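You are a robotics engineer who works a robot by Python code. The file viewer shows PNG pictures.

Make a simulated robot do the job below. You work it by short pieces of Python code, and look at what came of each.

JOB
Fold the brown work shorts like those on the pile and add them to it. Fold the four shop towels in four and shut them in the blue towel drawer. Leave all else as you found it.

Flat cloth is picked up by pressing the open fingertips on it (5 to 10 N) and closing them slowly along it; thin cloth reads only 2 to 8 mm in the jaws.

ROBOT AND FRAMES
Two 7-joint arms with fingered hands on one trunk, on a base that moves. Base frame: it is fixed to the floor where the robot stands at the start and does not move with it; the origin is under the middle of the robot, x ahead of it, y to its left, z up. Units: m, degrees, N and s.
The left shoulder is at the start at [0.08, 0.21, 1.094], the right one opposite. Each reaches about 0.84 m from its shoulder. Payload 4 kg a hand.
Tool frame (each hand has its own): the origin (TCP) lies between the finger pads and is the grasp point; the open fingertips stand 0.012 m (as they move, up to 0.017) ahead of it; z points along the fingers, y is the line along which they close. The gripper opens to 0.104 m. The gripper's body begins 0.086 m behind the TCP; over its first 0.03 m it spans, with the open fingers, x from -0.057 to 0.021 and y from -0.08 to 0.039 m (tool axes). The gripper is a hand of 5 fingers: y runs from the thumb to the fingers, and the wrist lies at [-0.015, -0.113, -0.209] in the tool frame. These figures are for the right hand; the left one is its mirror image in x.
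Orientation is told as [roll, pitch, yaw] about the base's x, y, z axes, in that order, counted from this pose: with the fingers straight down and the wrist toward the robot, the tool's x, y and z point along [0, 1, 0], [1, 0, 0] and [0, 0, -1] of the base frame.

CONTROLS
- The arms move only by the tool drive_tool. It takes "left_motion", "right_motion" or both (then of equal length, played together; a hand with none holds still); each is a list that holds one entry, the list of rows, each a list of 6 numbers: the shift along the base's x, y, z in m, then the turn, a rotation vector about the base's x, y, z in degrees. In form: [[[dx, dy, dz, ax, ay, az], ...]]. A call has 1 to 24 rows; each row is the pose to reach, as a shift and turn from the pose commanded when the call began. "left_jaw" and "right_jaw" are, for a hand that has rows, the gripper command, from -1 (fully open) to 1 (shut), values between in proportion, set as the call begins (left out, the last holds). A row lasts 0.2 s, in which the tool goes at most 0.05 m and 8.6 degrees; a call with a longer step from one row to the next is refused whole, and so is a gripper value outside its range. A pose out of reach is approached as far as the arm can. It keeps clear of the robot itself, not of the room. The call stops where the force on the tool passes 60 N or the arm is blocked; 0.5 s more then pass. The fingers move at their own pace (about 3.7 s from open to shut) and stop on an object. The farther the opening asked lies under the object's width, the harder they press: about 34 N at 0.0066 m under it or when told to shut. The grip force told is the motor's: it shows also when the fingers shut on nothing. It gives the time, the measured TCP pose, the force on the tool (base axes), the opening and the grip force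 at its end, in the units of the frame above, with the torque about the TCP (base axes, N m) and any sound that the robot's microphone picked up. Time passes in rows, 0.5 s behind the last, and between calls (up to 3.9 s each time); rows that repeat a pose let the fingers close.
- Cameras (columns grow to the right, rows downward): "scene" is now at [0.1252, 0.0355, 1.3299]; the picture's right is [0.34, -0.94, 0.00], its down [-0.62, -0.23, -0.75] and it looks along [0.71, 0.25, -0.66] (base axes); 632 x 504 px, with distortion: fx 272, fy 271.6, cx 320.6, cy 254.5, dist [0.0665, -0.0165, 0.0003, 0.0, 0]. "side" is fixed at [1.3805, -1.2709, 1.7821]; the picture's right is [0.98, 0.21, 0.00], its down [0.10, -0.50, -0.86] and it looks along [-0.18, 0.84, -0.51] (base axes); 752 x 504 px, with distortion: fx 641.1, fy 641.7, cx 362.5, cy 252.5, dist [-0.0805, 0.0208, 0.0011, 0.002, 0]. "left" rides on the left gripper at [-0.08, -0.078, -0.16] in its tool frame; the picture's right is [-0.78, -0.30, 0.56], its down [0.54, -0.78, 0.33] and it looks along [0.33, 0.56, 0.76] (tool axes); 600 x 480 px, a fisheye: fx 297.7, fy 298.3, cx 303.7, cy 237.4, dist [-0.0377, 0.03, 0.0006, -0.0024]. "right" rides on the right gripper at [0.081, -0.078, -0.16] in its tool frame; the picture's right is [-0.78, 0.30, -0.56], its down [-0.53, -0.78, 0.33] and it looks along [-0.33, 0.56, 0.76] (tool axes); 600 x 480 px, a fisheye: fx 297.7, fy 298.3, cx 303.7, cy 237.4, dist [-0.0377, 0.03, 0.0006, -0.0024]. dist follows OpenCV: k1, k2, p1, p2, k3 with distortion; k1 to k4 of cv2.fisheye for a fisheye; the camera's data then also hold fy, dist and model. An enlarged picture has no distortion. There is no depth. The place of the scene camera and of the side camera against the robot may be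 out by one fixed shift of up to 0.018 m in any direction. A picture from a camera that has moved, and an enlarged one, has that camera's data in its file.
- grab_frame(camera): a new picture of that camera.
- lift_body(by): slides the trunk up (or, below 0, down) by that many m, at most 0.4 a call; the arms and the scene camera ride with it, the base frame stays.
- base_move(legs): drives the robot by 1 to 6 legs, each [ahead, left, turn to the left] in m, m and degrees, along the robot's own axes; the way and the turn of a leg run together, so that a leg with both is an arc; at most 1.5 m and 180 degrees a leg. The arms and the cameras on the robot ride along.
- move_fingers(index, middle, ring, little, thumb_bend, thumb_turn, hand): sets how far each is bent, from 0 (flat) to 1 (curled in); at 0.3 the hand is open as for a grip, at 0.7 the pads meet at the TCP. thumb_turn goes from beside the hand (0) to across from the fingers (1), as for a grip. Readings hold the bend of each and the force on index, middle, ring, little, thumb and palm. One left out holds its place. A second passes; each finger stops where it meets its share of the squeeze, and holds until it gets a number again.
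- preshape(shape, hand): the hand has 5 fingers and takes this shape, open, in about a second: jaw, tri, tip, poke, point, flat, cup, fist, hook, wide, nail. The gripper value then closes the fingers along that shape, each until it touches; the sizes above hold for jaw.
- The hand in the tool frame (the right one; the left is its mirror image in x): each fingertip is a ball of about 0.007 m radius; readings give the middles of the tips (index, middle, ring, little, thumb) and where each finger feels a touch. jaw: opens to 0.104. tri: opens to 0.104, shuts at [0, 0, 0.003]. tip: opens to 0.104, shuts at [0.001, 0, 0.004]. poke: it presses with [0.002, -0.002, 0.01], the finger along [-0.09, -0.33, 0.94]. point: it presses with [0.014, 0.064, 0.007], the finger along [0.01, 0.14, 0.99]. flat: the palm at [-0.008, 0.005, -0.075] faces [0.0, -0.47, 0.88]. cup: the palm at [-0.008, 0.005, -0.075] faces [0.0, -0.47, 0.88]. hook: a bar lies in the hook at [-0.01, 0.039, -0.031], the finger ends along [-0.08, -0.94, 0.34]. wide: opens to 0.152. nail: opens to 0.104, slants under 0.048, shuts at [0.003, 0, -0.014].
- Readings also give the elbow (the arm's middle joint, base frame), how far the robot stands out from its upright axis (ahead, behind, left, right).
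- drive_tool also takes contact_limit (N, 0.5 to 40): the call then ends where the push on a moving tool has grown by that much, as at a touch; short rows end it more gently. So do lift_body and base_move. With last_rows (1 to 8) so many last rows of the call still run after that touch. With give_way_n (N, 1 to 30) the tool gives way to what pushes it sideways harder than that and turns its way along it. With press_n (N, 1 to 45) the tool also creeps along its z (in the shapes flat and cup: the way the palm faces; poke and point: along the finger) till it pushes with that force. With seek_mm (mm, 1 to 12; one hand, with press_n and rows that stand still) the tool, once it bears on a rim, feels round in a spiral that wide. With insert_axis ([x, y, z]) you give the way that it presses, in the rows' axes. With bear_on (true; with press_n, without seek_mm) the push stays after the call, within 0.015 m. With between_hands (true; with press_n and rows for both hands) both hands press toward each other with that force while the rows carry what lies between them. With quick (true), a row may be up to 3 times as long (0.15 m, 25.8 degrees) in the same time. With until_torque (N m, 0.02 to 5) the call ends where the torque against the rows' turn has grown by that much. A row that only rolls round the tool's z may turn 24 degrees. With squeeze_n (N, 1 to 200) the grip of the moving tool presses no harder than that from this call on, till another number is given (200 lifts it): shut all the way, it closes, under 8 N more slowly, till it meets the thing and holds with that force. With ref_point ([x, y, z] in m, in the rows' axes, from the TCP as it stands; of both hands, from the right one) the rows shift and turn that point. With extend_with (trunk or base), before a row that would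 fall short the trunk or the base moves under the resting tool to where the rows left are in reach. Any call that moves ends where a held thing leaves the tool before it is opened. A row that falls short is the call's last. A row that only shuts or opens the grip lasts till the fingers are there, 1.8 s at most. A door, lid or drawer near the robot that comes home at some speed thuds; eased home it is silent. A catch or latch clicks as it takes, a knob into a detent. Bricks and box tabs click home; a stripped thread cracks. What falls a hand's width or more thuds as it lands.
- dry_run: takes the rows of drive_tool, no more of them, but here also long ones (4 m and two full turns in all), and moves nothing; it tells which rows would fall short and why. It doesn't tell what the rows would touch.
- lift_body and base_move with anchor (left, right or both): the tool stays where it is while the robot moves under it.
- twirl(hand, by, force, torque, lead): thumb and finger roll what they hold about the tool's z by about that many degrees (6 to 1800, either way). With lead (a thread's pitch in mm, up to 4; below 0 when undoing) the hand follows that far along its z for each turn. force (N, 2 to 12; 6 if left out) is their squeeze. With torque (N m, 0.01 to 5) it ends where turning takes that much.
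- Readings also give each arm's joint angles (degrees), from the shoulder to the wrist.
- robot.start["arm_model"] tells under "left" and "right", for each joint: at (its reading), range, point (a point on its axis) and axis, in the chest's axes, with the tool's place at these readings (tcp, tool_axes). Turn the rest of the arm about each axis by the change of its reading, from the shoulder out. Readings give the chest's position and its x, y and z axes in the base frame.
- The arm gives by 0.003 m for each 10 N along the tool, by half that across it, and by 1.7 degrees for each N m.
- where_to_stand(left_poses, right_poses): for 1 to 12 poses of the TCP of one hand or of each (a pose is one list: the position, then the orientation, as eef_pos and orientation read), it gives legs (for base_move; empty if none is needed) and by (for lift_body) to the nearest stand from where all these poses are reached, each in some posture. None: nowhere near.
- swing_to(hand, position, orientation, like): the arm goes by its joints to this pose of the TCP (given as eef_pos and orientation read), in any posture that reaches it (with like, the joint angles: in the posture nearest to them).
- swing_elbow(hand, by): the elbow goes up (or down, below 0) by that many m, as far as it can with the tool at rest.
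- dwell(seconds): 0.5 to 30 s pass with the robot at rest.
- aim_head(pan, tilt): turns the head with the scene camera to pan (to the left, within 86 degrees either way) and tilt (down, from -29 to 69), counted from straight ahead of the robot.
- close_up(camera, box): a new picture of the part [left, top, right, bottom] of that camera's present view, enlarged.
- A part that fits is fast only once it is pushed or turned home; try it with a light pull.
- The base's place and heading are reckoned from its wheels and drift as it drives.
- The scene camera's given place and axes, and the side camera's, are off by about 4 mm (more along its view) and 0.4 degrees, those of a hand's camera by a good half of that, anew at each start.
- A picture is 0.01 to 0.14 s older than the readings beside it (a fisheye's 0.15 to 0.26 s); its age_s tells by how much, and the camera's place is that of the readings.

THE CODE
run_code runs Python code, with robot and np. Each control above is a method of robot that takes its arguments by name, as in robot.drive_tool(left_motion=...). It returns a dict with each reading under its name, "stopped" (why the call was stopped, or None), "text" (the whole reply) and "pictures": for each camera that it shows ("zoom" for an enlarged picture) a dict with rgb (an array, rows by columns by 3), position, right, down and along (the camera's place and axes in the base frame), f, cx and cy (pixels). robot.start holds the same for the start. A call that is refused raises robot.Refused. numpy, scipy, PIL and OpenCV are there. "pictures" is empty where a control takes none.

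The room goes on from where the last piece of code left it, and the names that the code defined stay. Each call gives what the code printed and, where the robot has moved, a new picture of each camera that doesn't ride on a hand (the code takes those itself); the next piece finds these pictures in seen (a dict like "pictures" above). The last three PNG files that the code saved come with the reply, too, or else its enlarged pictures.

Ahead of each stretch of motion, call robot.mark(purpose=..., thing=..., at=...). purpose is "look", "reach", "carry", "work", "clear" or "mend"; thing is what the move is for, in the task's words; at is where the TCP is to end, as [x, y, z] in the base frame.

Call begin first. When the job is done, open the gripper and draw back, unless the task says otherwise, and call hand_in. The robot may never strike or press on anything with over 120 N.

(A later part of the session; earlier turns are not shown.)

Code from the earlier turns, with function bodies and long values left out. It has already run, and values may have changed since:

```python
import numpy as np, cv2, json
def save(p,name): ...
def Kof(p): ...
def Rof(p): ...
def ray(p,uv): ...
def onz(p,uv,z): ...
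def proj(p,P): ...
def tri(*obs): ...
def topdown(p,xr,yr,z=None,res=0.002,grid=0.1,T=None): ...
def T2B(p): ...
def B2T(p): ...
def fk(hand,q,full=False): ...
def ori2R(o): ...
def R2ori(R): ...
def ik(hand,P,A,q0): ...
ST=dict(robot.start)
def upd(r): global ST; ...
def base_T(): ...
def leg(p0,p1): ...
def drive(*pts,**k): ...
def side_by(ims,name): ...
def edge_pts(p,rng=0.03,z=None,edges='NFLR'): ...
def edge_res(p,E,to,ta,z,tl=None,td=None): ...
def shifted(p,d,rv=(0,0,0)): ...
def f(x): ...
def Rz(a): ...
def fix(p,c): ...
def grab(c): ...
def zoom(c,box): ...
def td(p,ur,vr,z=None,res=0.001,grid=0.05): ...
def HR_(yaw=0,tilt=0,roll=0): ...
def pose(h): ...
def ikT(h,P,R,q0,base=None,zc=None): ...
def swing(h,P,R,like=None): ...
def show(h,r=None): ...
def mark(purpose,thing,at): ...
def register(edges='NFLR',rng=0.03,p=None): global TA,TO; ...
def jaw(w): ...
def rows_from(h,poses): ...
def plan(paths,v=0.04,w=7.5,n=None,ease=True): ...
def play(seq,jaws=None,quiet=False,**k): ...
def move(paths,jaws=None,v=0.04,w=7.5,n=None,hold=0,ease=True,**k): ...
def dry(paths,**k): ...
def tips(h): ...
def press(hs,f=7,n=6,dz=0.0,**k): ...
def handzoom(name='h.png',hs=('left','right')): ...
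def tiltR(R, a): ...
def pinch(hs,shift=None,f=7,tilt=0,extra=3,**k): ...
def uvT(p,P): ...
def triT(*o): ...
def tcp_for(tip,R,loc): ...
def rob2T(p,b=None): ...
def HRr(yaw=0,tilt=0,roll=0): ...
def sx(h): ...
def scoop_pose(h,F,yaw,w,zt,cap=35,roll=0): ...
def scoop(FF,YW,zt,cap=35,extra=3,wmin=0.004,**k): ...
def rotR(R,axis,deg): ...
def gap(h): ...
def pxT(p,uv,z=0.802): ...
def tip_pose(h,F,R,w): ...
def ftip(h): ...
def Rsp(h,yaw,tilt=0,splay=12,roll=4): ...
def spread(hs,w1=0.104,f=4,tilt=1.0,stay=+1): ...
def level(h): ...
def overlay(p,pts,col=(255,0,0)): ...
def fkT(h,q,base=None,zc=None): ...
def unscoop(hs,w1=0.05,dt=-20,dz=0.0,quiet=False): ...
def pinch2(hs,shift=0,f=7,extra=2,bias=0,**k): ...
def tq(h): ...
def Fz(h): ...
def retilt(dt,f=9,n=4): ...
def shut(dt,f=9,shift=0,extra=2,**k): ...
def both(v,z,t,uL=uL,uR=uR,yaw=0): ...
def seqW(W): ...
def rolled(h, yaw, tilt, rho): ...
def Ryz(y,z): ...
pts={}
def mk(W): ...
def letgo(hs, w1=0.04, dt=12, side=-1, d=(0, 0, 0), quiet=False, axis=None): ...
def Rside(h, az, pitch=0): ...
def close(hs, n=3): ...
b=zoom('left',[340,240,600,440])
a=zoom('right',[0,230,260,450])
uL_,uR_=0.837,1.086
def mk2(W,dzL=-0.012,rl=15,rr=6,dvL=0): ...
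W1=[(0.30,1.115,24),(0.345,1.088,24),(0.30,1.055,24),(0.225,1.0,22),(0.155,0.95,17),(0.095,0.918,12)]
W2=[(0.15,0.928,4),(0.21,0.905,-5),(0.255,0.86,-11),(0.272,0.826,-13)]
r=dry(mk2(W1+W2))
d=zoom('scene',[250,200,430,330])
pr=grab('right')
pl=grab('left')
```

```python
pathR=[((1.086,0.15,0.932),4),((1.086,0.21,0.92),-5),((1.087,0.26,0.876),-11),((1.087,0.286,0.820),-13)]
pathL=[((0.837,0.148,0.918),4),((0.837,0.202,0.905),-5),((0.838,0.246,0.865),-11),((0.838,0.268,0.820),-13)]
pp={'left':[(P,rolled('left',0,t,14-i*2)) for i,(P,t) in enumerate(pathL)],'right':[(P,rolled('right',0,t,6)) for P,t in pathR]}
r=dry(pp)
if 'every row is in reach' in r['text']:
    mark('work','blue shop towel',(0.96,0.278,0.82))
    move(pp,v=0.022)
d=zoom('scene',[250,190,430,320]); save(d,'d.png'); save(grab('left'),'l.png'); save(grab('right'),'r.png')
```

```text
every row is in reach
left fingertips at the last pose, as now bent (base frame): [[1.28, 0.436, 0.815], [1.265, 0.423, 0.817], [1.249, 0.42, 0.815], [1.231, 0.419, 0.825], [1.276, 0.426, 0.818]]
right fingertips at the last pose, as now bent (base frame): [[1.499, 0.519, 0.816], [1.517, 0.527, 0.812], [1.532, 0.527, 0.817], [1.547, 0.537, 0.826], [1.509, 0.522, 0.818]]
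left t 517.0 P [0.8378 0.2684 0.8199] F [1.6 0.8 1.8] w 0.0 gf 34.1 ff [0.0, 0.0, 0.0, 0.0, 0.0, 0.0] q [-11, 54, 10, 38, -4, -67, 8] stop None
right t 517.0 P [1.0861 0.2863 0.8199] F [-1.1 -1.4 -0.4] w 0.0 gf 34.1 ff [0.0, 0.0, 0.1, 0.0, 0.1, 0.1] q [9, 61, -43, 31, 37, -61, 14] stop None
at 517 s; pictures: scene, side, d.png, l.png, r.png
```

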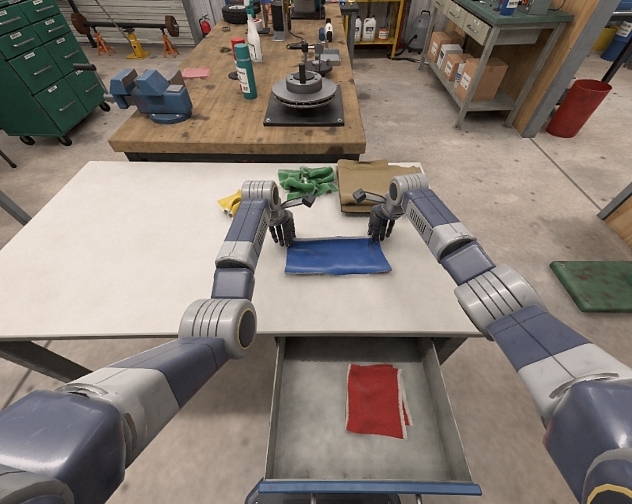

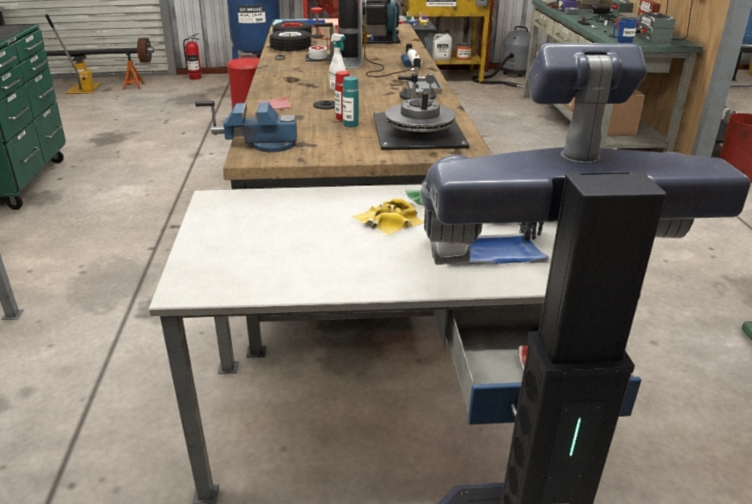

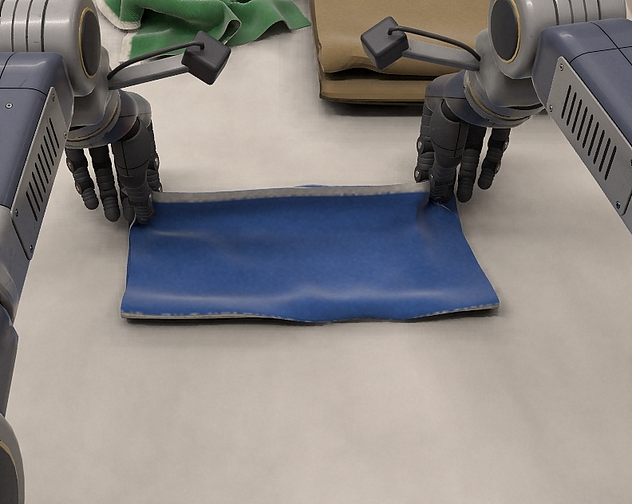

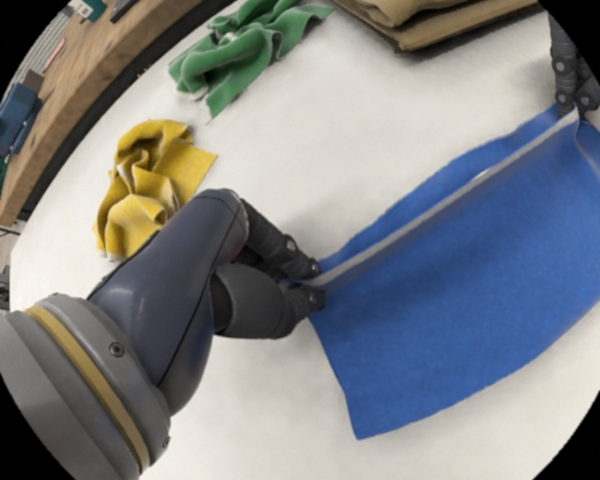

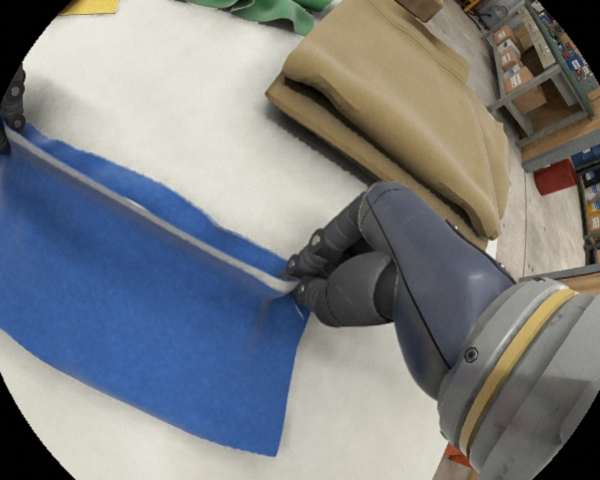

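```python
mark('clear','blue shop towel',(0.96,0.30,0.82))
letgo(['left','right'],0.036,14,-1,d={'left':(0,0.002,-0.002),'right':(0,0.002,-0.002)},axis=(1,0,0))
d=zoom('scene',[250,190,430,320]); save(d,'d.png'); side_by([grab('left'),grab('right')],'l.png')
qL=[-20,48,27,48,18,-88,-83]
for base in [(0.93,-0.40,90),(0.96,-0.365,90)]:
  for zc in (1.214,1.12):
    print(base,zc,'farR',ikT('right',(0.961,0.278,0.813),HR_(90,0),qL,base=base,zc=zc)[:3],'farL',ikT('left',(0.961,0.278,0.813),HR_(-90,0),qL,base=base,zc=zc)[:3])
print(ST['stands out'])
```

```text
left t 518.9 P [0.8378 0.2868 0.8205] F [-0.7  0.8 -1. ] w 0.0364 gf 0.1 ff [0.0, 0.0, 0.0, 0.0, 0.1, 0.0] q [-13, 46, 9, 48, -4, -55, 8] stop None
right t 518.9 P [1.0868 0.3045 0.8196] F [-0.5  0.7 -0.5] w 0.0382 gf 0.1 ff [0.0, 0.0, 0.0, 0.1, 0.1, 0.1] q [15, 54, -47, 44, 30, -49, 20] stop None
(0.93, -0.4, 90) 1.214 farR (array([ -8.,  71.,  32.,   4.,   8., -70., -96.]), np.float64(0.032), np.float64(4.5)) farL (array([-13.,  71.,  37.,   4.,   3., -66., -92.]), np.float64(0.038), np.float64(5.3))
(0.93, -0.4, 90) 1.12 farR (array([ -7.,  79.,  27.,   4.,  11., -78., -91.]), np.float64(0.017), np.float64(2.6)) farL (array([-13.,  79.,  32.,   4.,   6., -74., -87.]), np.float64(0.023), np.float64(3.4))
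(0.96, -0.365, 90) 1.214 farR (array([-11.,  70.,  27.,   4.,  13., -70., -94.]), np.float64(0.013), np.float64(1.9)) farL (array([-11.,  70.,  29.,   4.,  11., -70., -94.]), np.float64(0.013), np.float64(1.9))
(0.96, -0.365, 90) 1.12 farR (array([-11.,  77.,  23.,   7.,  14., -80., -87.]), np.float64(0.0), np.float64(0.0)) farL (array([-11.,  77.,  23.,   8.,  15., -80., -87.]), np.float64(0.0), np.float64(0.0))
[0.77, 0.27, 0.29, 0.36]
at 519 s; pictures: scene, side, d.png, l.png
```

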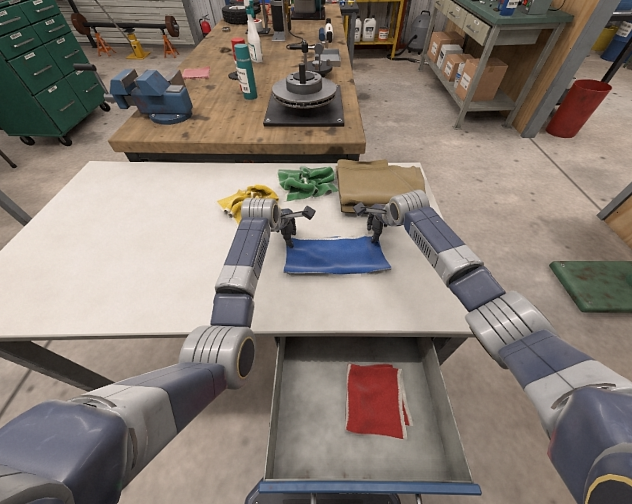

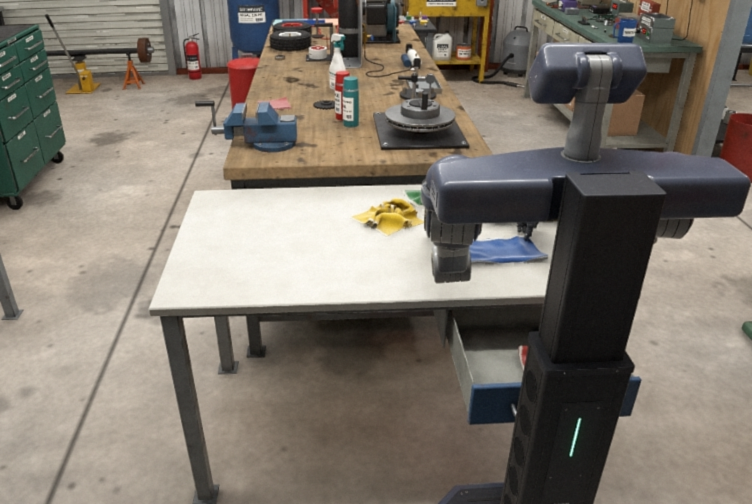

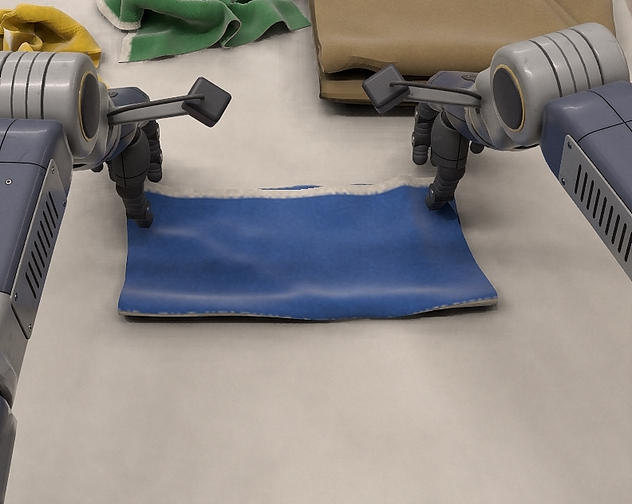

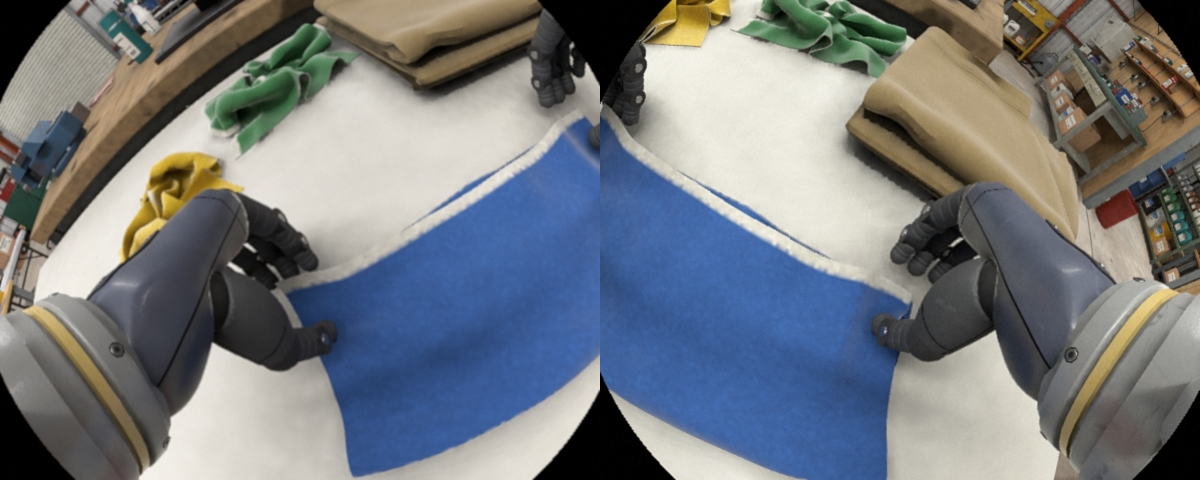

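```python
RL=rolled('left',0,1.2,3);RR=rolled('right',0,1.2,3)
PL,_=pose('left');PR,_=pose('right')
pp={'left':[(PL+[0.002,-0.005,0.018],RL),((0.846,0.235,0.838),RL),((0.848,0.218,0.820),RL)],'right':[(PR+[-0.002,-0.005,0.018],RR),((1.078,0.24,0.838),RR),((1.076,0.222,0.820),RR)]}
r=dry(pp)
mark('reach','blue shop towel',(0.96,0.22,0.815))
move(pp,v=0.025)
press(['left','right'],f=4,n=4,dz=-0.005)
mark('carry','blue shop towel',(0.96,0.115,0.815))
seq=plan({h:[(pose(h)[0]+[0,-0.105-(0.003 if h=='right' else 0),0],None)] for h in ('left','right')},v=0.018)
play(seq,press_n=4)
d=zoom('scene',[240,220,430,340]); save(d,'d.png')
```

```text
every row is in reach
left fingertips at the last pose, as now bent (base frame): [[1.297, 0.41, 0.817], [1.281, 0.405, 0.816], [1.265, 0.401, 0.819], [1.249, 0.398, 0.83], [1.306, 0.36, 0.816]]
right fingertips at the last pose, as now bent (base frame): [[1.501, 0.48, 0.817], [1.517, 0.484, 0.816], [1.533, 0.489, 0.819], [1.547, 0.496, 0.831], [1.522, 0.432, 0.817]]
left t 520.5 P [0.8482 0.2181 0.82  ] F [-1.8  0.5  0.5] w 0.0364 gf 0.0 ff [0.1, 0.0, 0.0, 0.0, 0.0, 0.0] q [-18, 33, 7, 69, -9, -64, 13] stop None
right t 520.5 P [1.0755 0.2215 0.8202] F [-1.2 -0.1  0.4] w 0.0382 gf 0.1 ff [0.1, 0.1, 0.0, 0.1, 0.0, 0.1] q [25, 40, -54, 71, 17, -61, 28] stop None
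left t 521.8 P [0.8482 0.2182 0.8141] F [-0.5  1.3  3.4] w 0.0364 gf 0.1 ff [0.0, 0.0, 0.0, 0.0, 0.0, 0.1] q [-18, 32, 7, 68, -9, -62, 14] stop None
right t 521.8 P [1.0756 0.2226 0.8119] F [-0.2  1.3  4.3] w 0.0291 gf 2.4 ff [0.0, 0.1, 0.0, 0.0, 0.0, 0.0] q [25, 40, -54, 69, 17, -59, 28] stop None
left t 524.0 P [0.8483 0.1141 0.8138] F [-0.7  3.9  5.8] w 0.0354 gf 0.1 ff [0.0, 0.0, 0.0, 0.0, 0.0, 0.0] q [-22, 14, 5, 92, -10, -69, 18] stop None
right t 524.0 P [1.0751 0.115  0.8127] F [-2.6  1.   4.4] w 0.025 gf 0.6 ff [0.0, 0.1, 0.0, 0.1, 0.0, 0.0] q [40, 19, -58, 95, 5, -68, 23] stop None
at 524 s; pictures: scene, side, d.png
```

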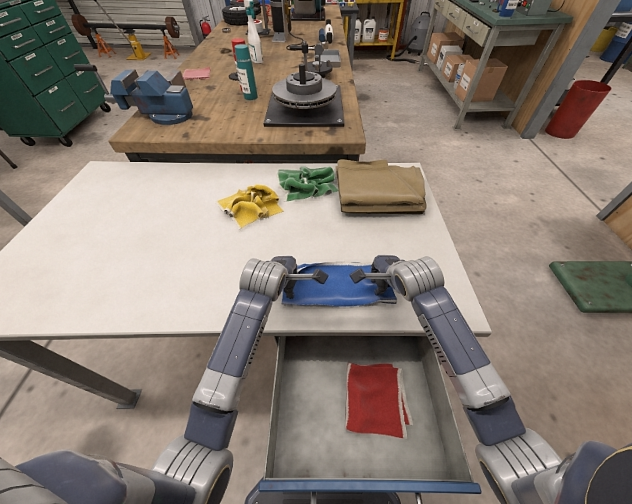

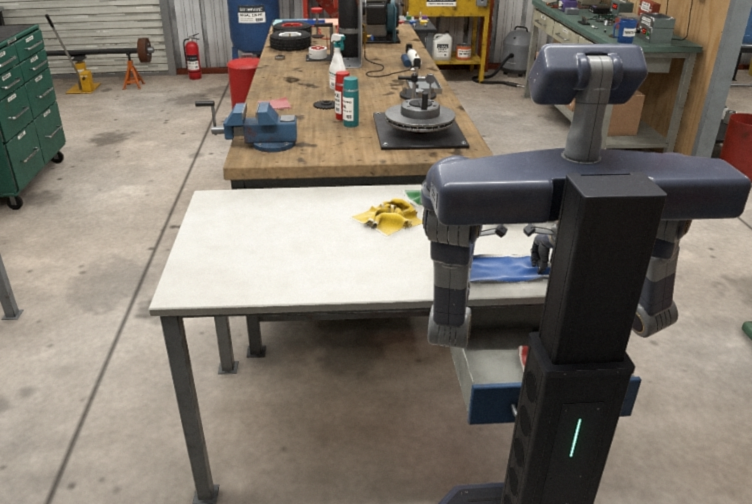

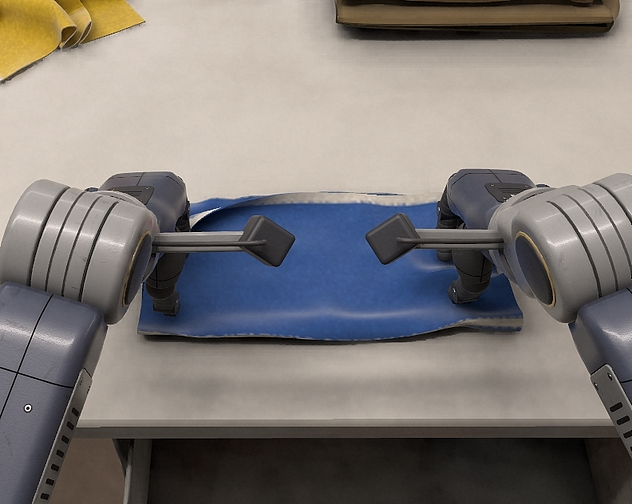

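```python
PL,RL=pose('left');PR,RR=pose('right')
pp={'left':[(PL+[0,0,0.04],RL),((0.81,0.10,0.92),HR_(-40,3))],'right':[(PR+[0,0,0.04],RR),((1.10,0.14,0.92),HR_(45,3))]}
r=dry(pp)
mark('reach','blue shop towel',(0.96,0.12,0.92))
move(pp,{'left':0.06,'right':0.06},v=0.035)
d=zoom('scene',[260,230,420,340]); save(d,'d.png'); side_by([grab('left'),grab('right')],'l.png')
td(d,(0.76,1.18),(0.0,0.26),z=0.805,res=0.0006).save('td.png')
```

```text
every row is in reach
left fingertips at the last pose, as now bent (base frame): [[1.313, 0.28, 0.914], [1.296, 0.287, 0.914], [1.283, 0.294, 0.918], [1.269, 0.301, 0.93], [1.289, 0.235, 0.913]]
right fingertips at the last pose, as now bent (base frame): [[1.542, 0.389, 0.914], [1.551, 0.403, 0.915], [1.563, 0.415, 0.918], [1.569, 0.43, 0.93], [1.578, 0.377, 0.914]]
left t 527.0 P [0.8103 0.0989 0.9173] F [ 0.3  0.5 -0.2] w 0.0603 gf 0.1 ff [0.0, 0.0, 0.0, 0.0, 0.0, 0.1] q [-7, 24, 8, 102, 22, -94, -34] stop None
right t 527.0 P [1.0997 0.1393 0.9167] F [-0.1 -1.6 -1.1] w 0.0608 gf 0.1 ff [0.1, 0.1, 0.0, 0.0, 0.2, 0.1] q [43, 43, -52, 89, 54, -78, -27] stop None
at 527 s; pictures: scene, side, d.png, l.png, td.png
```

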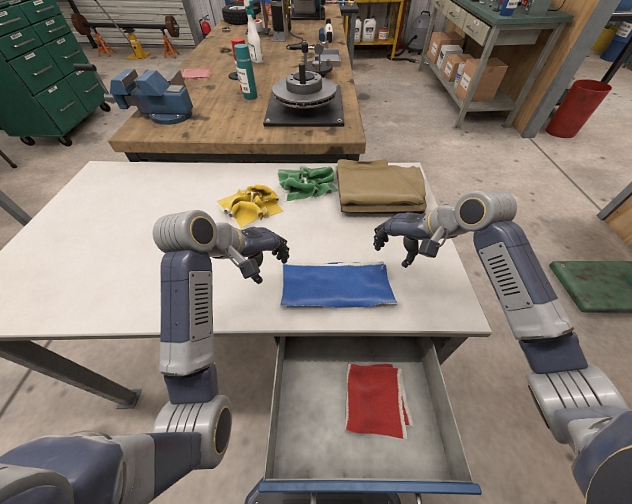

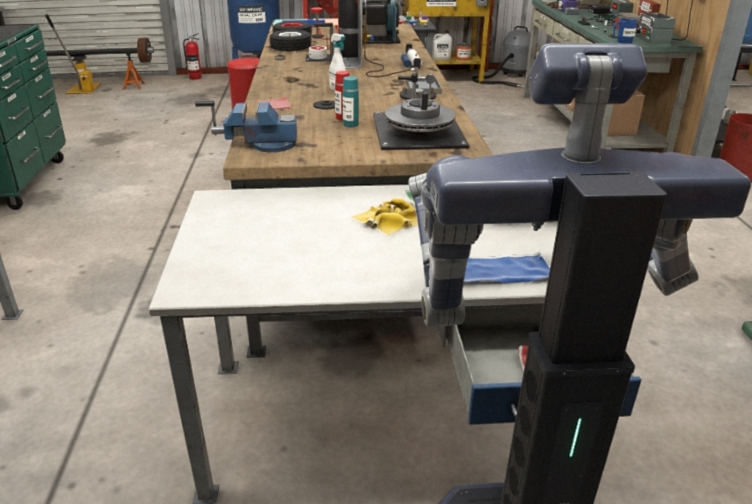

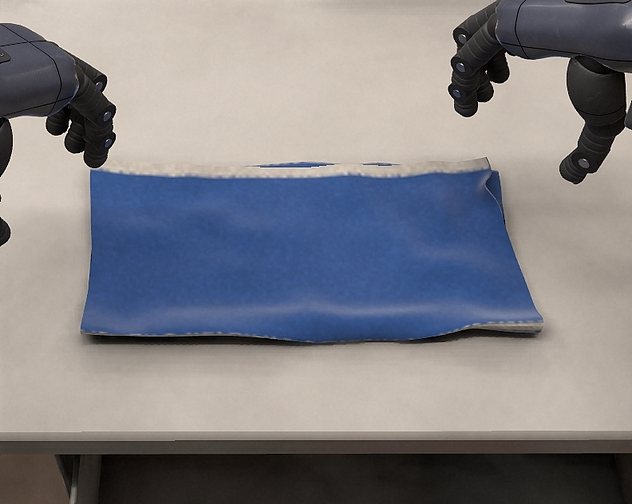

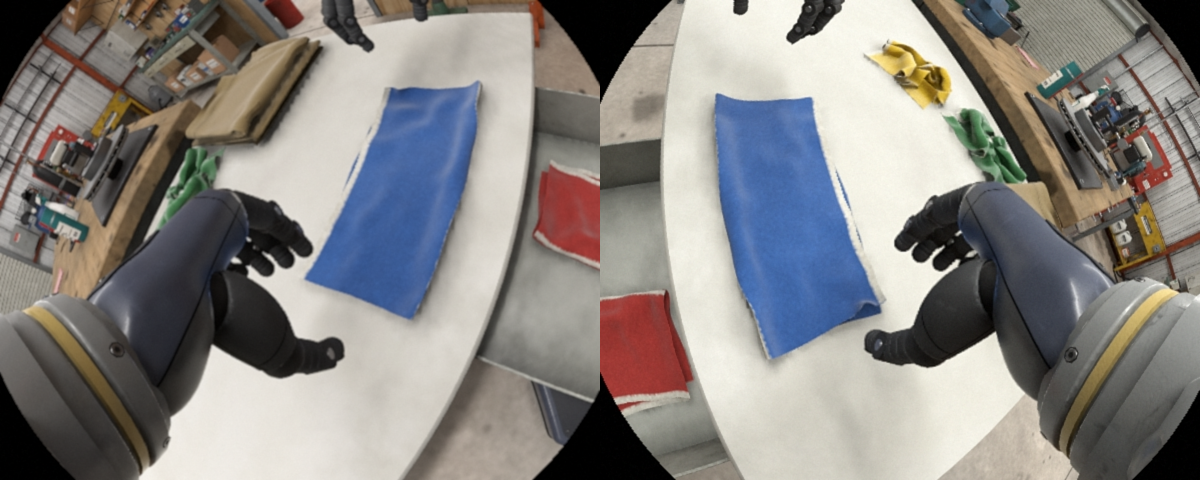

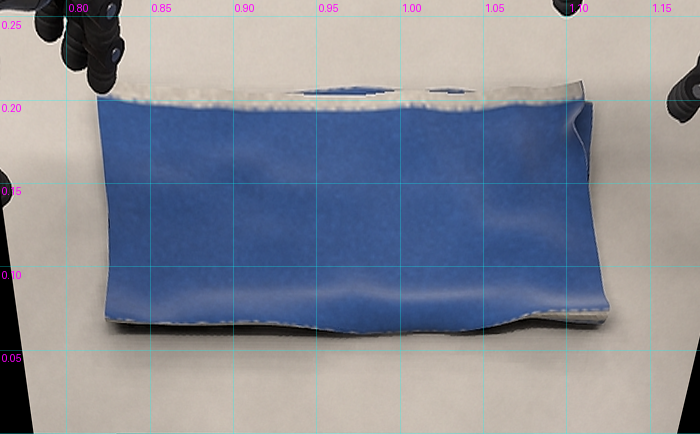

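```python
uc=0.969;vN,vF=0.079,0.184
RLp=HR_(-90,0.7);RRp=HR_(90,0.7)
pp={'left':[((0.87,0.078,0.90),HR_(-78,2)),((uc-0.008,vN,0.855),RLp),((uc,vN,0.826),RLp)],'right':[((1.06,0.18,0.90),HR_(80,2)),((uc+0.008,vF,0.855),RRp),((uc,vF,0.826),RRp)]}
r=dry(pp)
if 'every row is in reach' in r['text']:
    mark('reach','blue shop towel',(uc,0.13,0.815))
    r=move(pp,{'left':0.072,'right':0.072},v=0.03,hold=1)
    print(r['text'][:300])
d=zoom('scene',[260,210,420,340]); save(d,'d.png'); side_by([grab('left'),grab('right')],'l.png')
```

```text
every row is in reach
left fingertips at the last pose, as now bent (base frame): [[1.491, 0.293, 0.822], [1.487, 0.309, 0.822], [1.483, 0.325, 0.826], [1.48, 0.341, 0.838], [1.419, 0.277, 0.822]]
right fingertips at the last pose, as now bent (base frame): [[1.391, 0.372, 0.821], [1.386, 0.388, 0.822], [1.38, 0.403, 0.827], [1.374, 0.417, 0.839], [1.461, 0.4, 0.823]]
left t 529.9 P [0.9686 0.0791 0.8256] F [-0.5 -0.5  0. ] w 0.0728 gf 0.0 ff [0.1, 0.1, 0.0, 0.1, 0.1, 0.0] q [-16, 33, -3, 70, 37, -88, -68] stop None
right t 529.9 P [0.9685 0.1847 0.8257] F [-0.8 -0.1  0.1] w 0.0741 gf 0.0 ff [0.0, 0.0, 0.0, 0.0, 0.1, 0.0] q [9, 58, -50, 39, 77, -75, -78] stop None
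t: 529.9
left_eef_pos: [1.4553, 0.2879, 0.8256]
left_orientation: [0.3, -0.7, 17.5]
left_contact_force: [-0.3, -0.6, 0.0]
left_torque: [0.04, -0.19, 0.03]
left_gripper_width: 0.0728
left_gripper_force: 0.0
left_shape: jaw
left_bend: [0.43, 0.42, 0.42, 0.42, 0.42, 0.99]
left_finger forces: [0.1, 0.1,
at 530 s; pictures: scene, side, d.png, l.png
```

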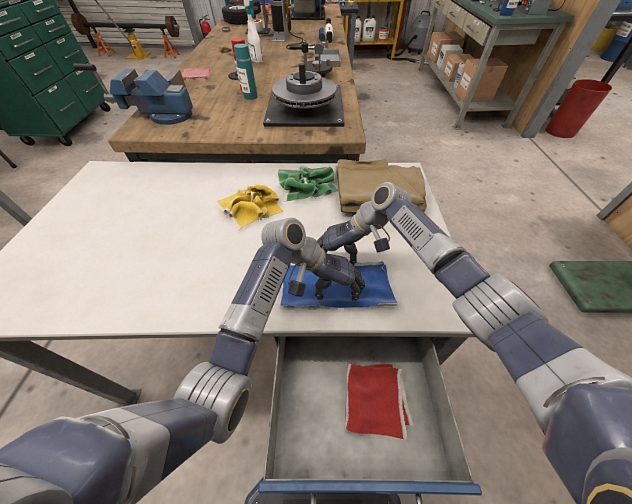

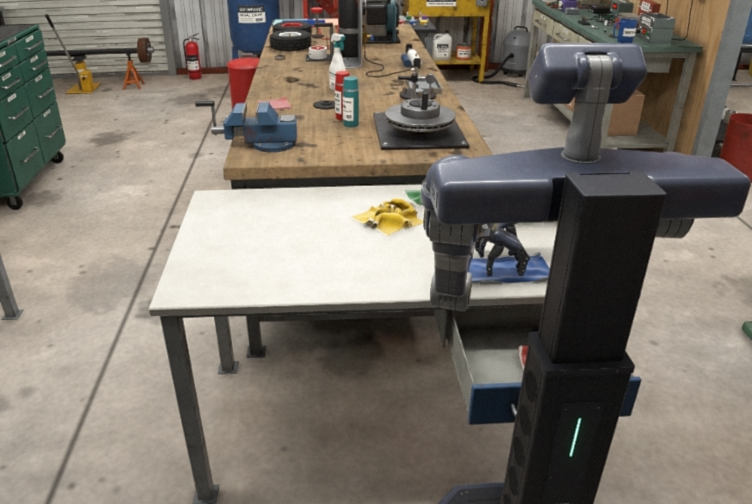

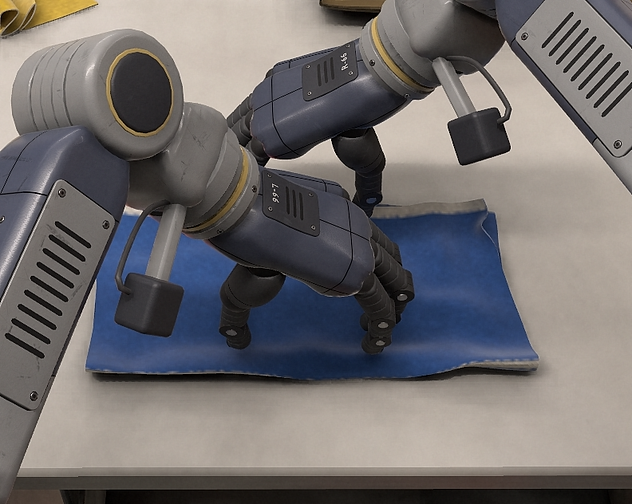

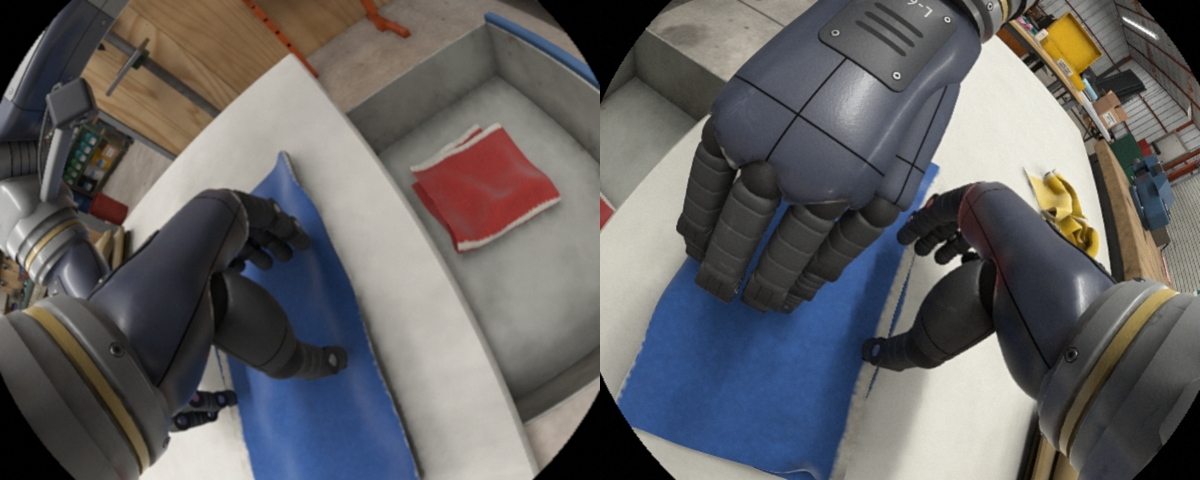

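```python
H=['left','right']
t0={h:tq(h) for h in H};F0={h:Fz(h) for h in H}
mark('work','blue shop towel',(uc,0.13,0.812))
press(H,f=9,n=6,dz=-0.010)
lev={h:(tq(h)-t0[h])/(Fz(h)-F0[h]) for h in H};print(lev)
for h in H: print(np.round(tips(h),4))
side_by([grab('left'),grab('right')],'l.png')
```

```text
left t 531.6 P [0.9692 0.0794 0.8122] F [-1.2  0.1  9.6] w 0.0715 gf 0.0 ff [0.1, 0.1, 0.1, 0.1, 0.1, 0.1] q [-16, 32, -3, 68, 37, -86, -69] stop None
right t 531.6 P [0.9673 0.1848 0.8132] F [-1.1  0.   8.9] w 0.0564 gf 1.7 ff [0.1, 0.1, 0.0, 0.1, 0.0, 0.1] q [8, 58, -49, 36, 77, -74, -80] stop None
{'left': 0.006363875493747097, 'right': 0.02722718259744059}
[[1.0126 0.0746 0.8087]
 [1.0123 0.0902 0.8089]
 [1.0129 0.1057 0.8134]
 [1.0139 0.1223 0.8258]
 [0.9247 0.0798 0.8084]]
[[0.9309 0.1789 0.8086]
 [0.9316 0.1963 0.8098]
 [0.9356 0.2123 0.8138]
 [0.9353 0.2279 0.8259]
 [1.0011 0.185  0.8099]]
at 532 s; pictures: scene, side, l.png
```

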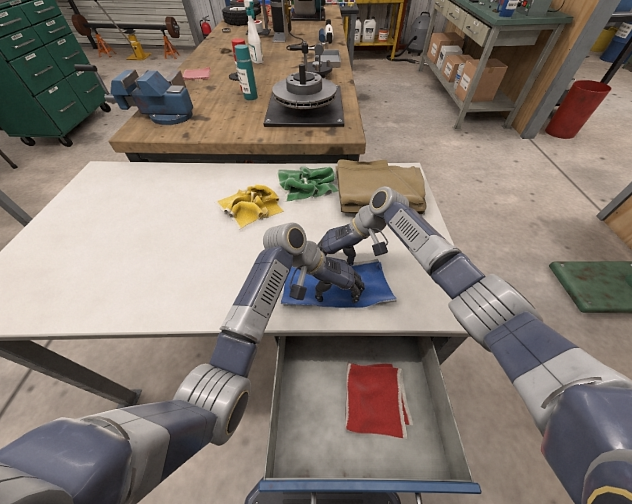

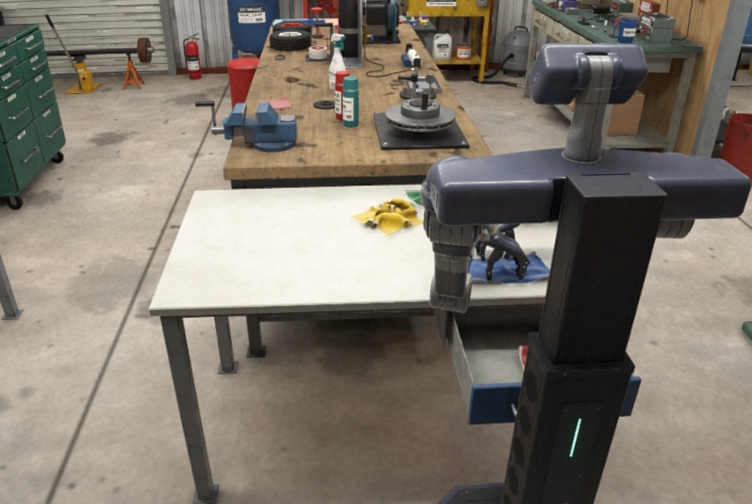

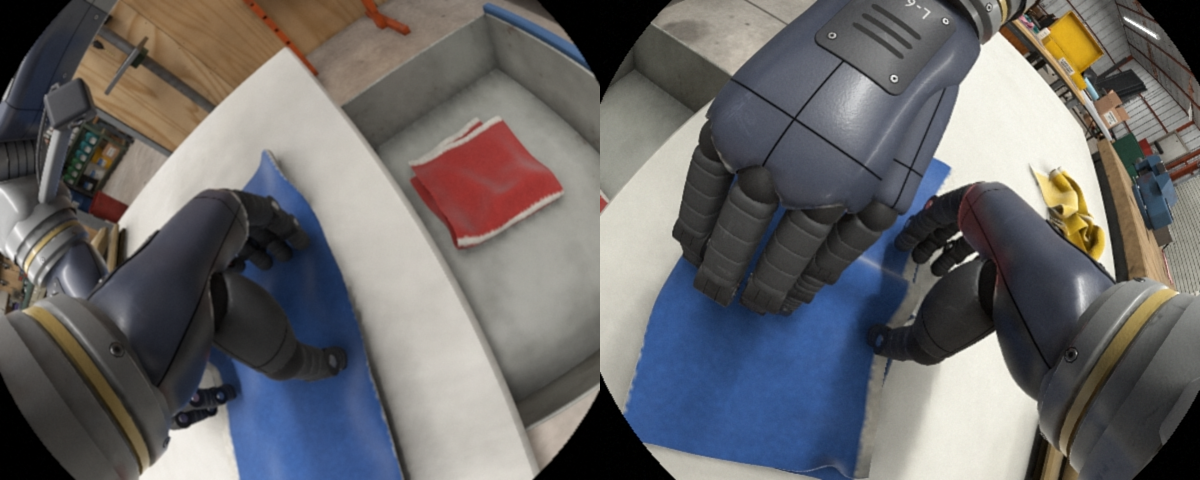

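```python
shut({'left':0,'right':0.4},f=9,shift=0)
side_by([grab('left'),grab('right')],'l.png'); save(zoom('scene',[260,210,420,340]),'d.png')
```

```text
left t 535.1 P [0.9699 0.079  0.8136] F [-0.   0.3  9.3] w 0.0 gf 33.7 ff [0.0, 0.0, 0.0, 0.0, 0.0, 0.0] q [-16, 32, -3, 68, 37, -86, -69] stop None
right t 535.1 P [0.9672 0.1857 0.8129] F [-1.6  0.9  9.4] w 0.0112 gf 34.7 ff [0.0, 0.1, 0.1, 0.0, 0.0, 0.0] q [8, 57, -49, 36, 78, -73, -80] stop None
{'left': (0.0143, 0.0156), 'right': (0.0126, 0.0083)}
at 535 s; pictures: scene, side, l.png, d.png
```

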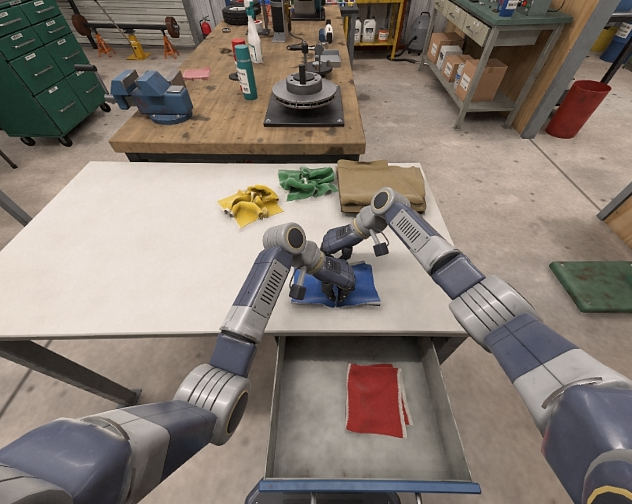

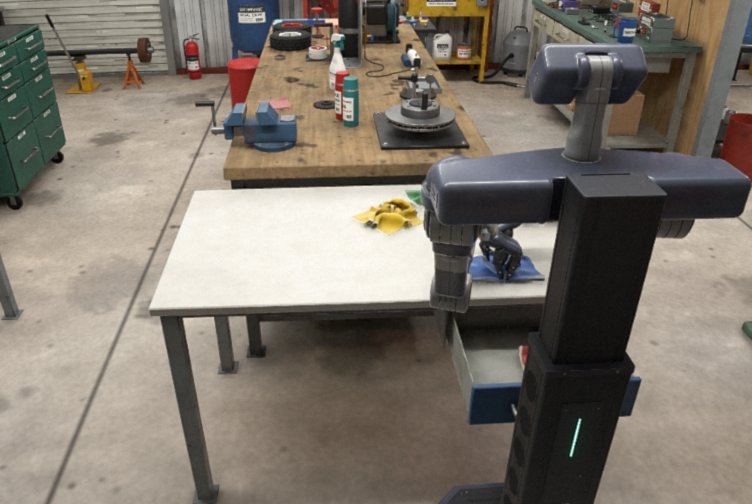

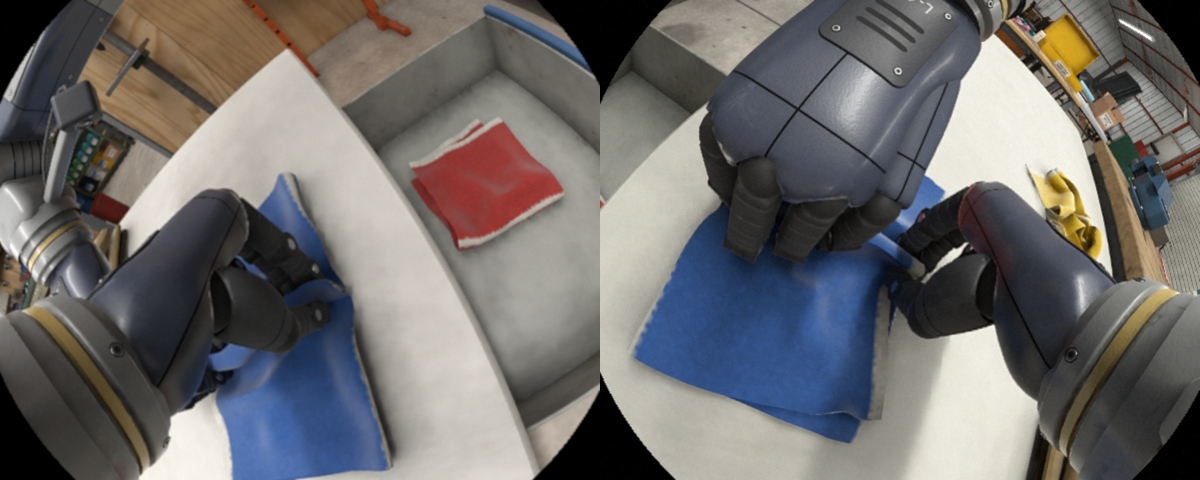

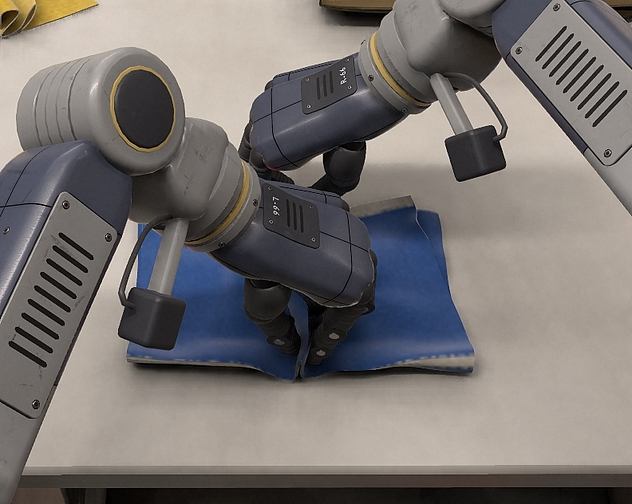

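```python
a=zoom('right',[180,180,380,460]); b=zoom('left',[170,290,330,450]); c=zoom('side',[460,225,560,295])
save(a,'a.png');save(b,'b.png');save(c,'c.png'); print(np.round(tips('right'),4), ST['right_touch'] if 'right_touch' in ST else None)
```

```text
[[0.9501 0.1794 0.8102]
 [0.9544 0.1959 0.8093]
 [0.9587 0.2125 0.8134]
 [0.9577 0.229  0.8249]
 [0.9629 0.1811 0.8164]] [None, None, None, None, [0.0037, -0.041, 0.0111]]
at 535 s; pictures: a.png, b.png, c.png
```

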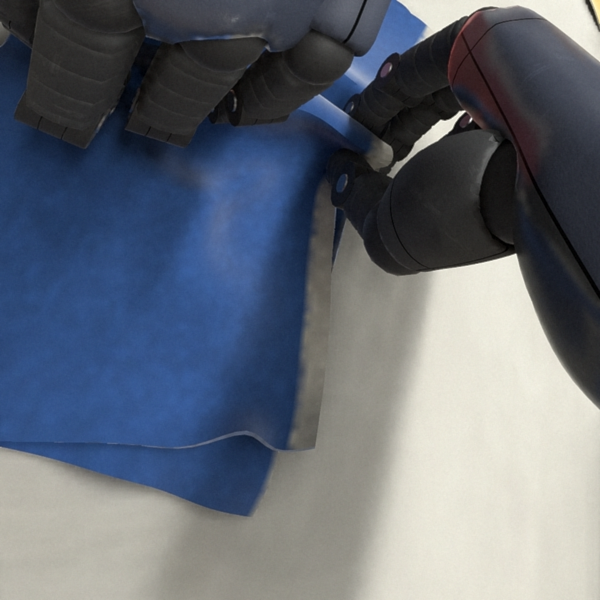

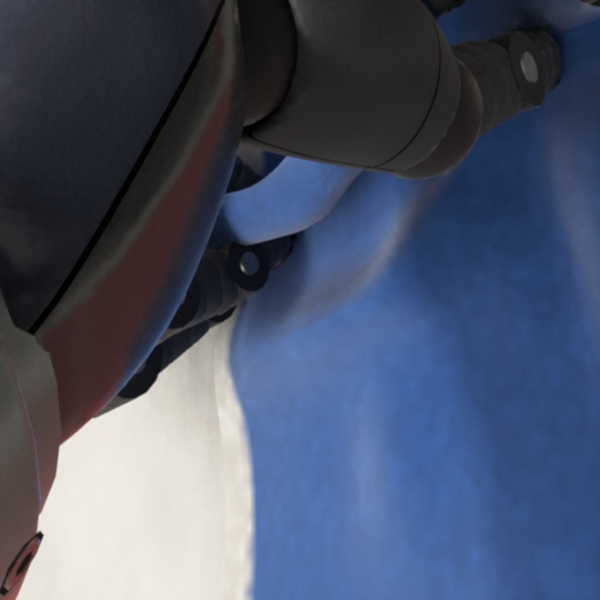

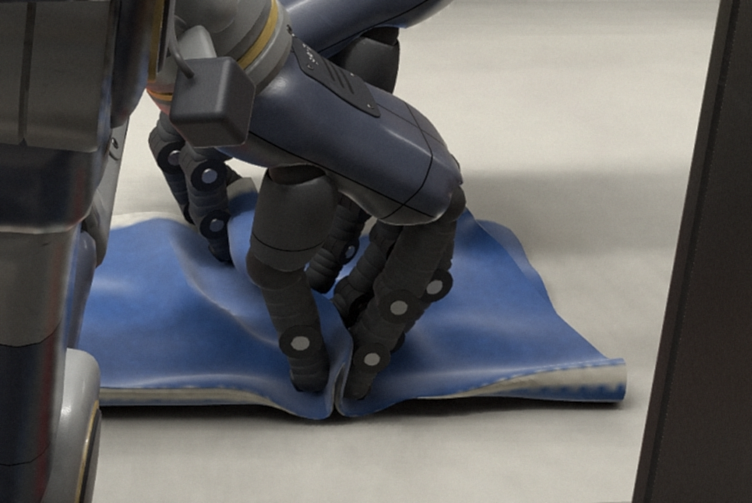

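```python
c0=[pxT(a,(316,449),0.806),pxT(a,(251,516),0.802)];print(c0)
mark('carry','blue shop towel',(0.968,0.13,0.85))
move({h:[(pose(h)[0]+[0,0,0.037],None)] for h in H},v=0.02)
print(gap('left'),gap('right'),np.round(tips('right'),4))
a=zoom('right',[150,180,380,460]); b=zoom('left',[170,230,420,480]); c=zoom('side',[460,215,560,295])
save(a,'a.png');save(b,'b.png');save(c,'c.png')
```

```text
[array([1.0489, 0.2076, 0.806 ]), array([1.0696, 0.1946, 0.802 ])]
left t 536.7 P [0.9687 0.079  0.8461] F [ 0.1  0.7 -1. ] w 0.0 gf 34.6 ff [0.0, 0.0, 0.0, 0.0, 0.1, 0.0] q [-16, 34, -3, 72, 37, -91, -65] stop None
right t 536.7 P [0.9687 0.1844 0.8441] F [-0.3  0.3 -0.5] w 0.0099 gf 33.8 ff [0.0, 0.0, 0.1, 0.0, 0.0, 0.0] q [10, 58, -49, 41, 76, -77, -75] stop None
(0.0143, 0.0145) (0.0117, 0.0073) [[0.9515 0.1759 0.8406]
 [0.9559 0.1945 0.8387]
 [0.9603 0.2112 0.8443]
 [0.959  0.2278 0.8557]
 [0.9633 0.1772 0.8486]]
at 537 s; pictures: scene, side, a.png, b.png, c.png
```

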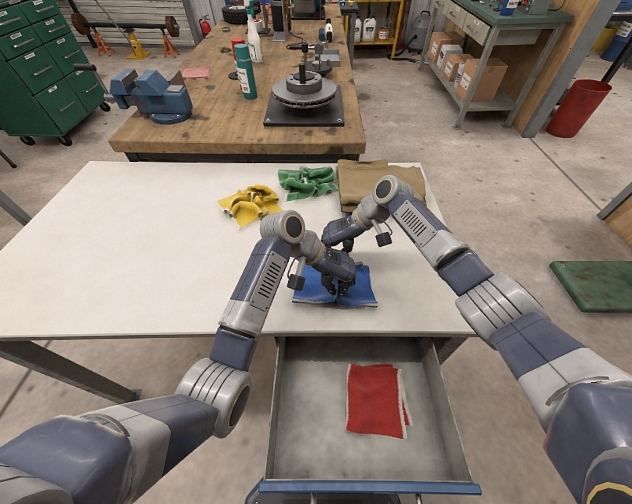

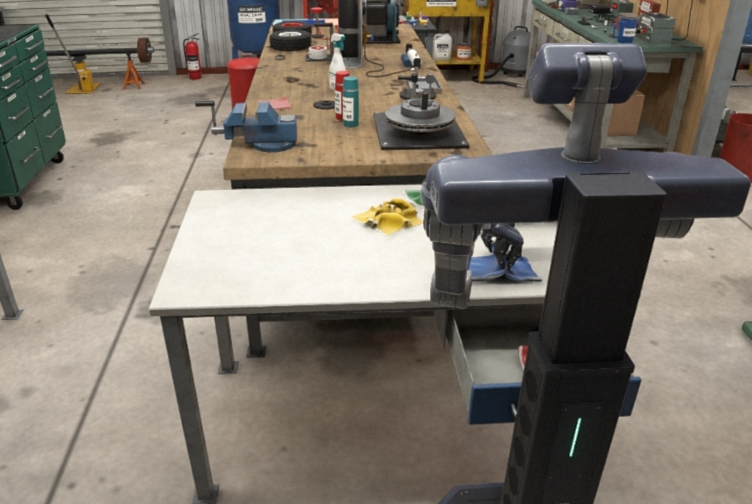

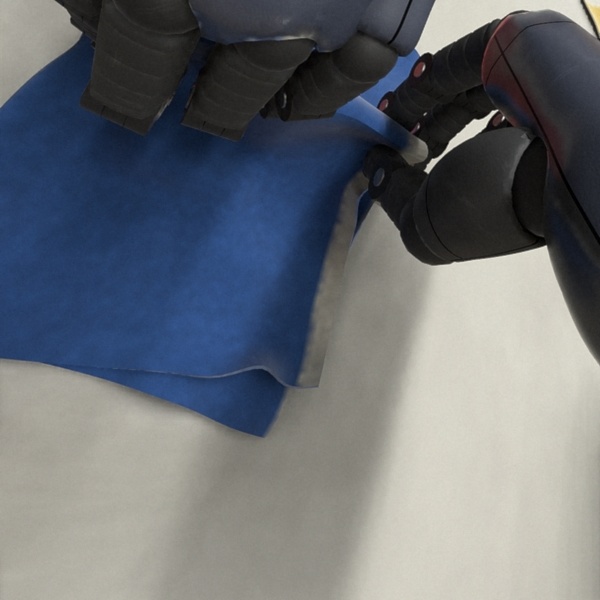

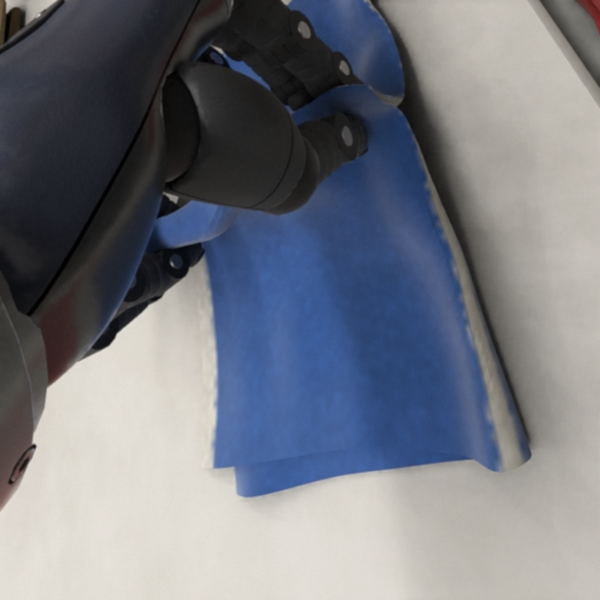

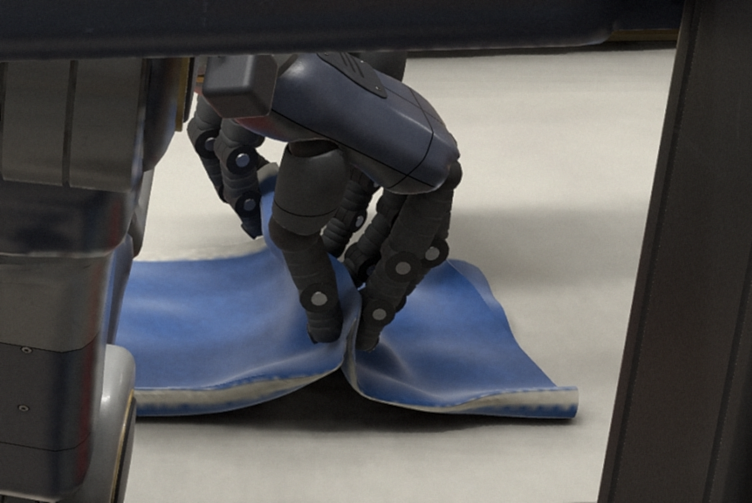

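```python
print(pxT(a,(319,387),0.806),pxT(a,(265,437),0.802))
print(pxT(b,(204,468),0.804),pxT(b,(240,497),0.802),pxT(b,(505,470),0.802))
a3=zoom('right',[255,235,325,305]); save(a3,'a.png')
side_by([zoom('scene',[330,250,390,315]),zoom('left',[180,310,280,410])],'b.png')
```

```text
[1.041 0.204 0.806] [1.0617 0.1914 0.802 ]
[0.8707 0.2203 0.804 ] [0.858  0.2033 0.802 ] [0.8471 0.0858 0.802 ]
at 537 s; pictures: a.png, b.png
```

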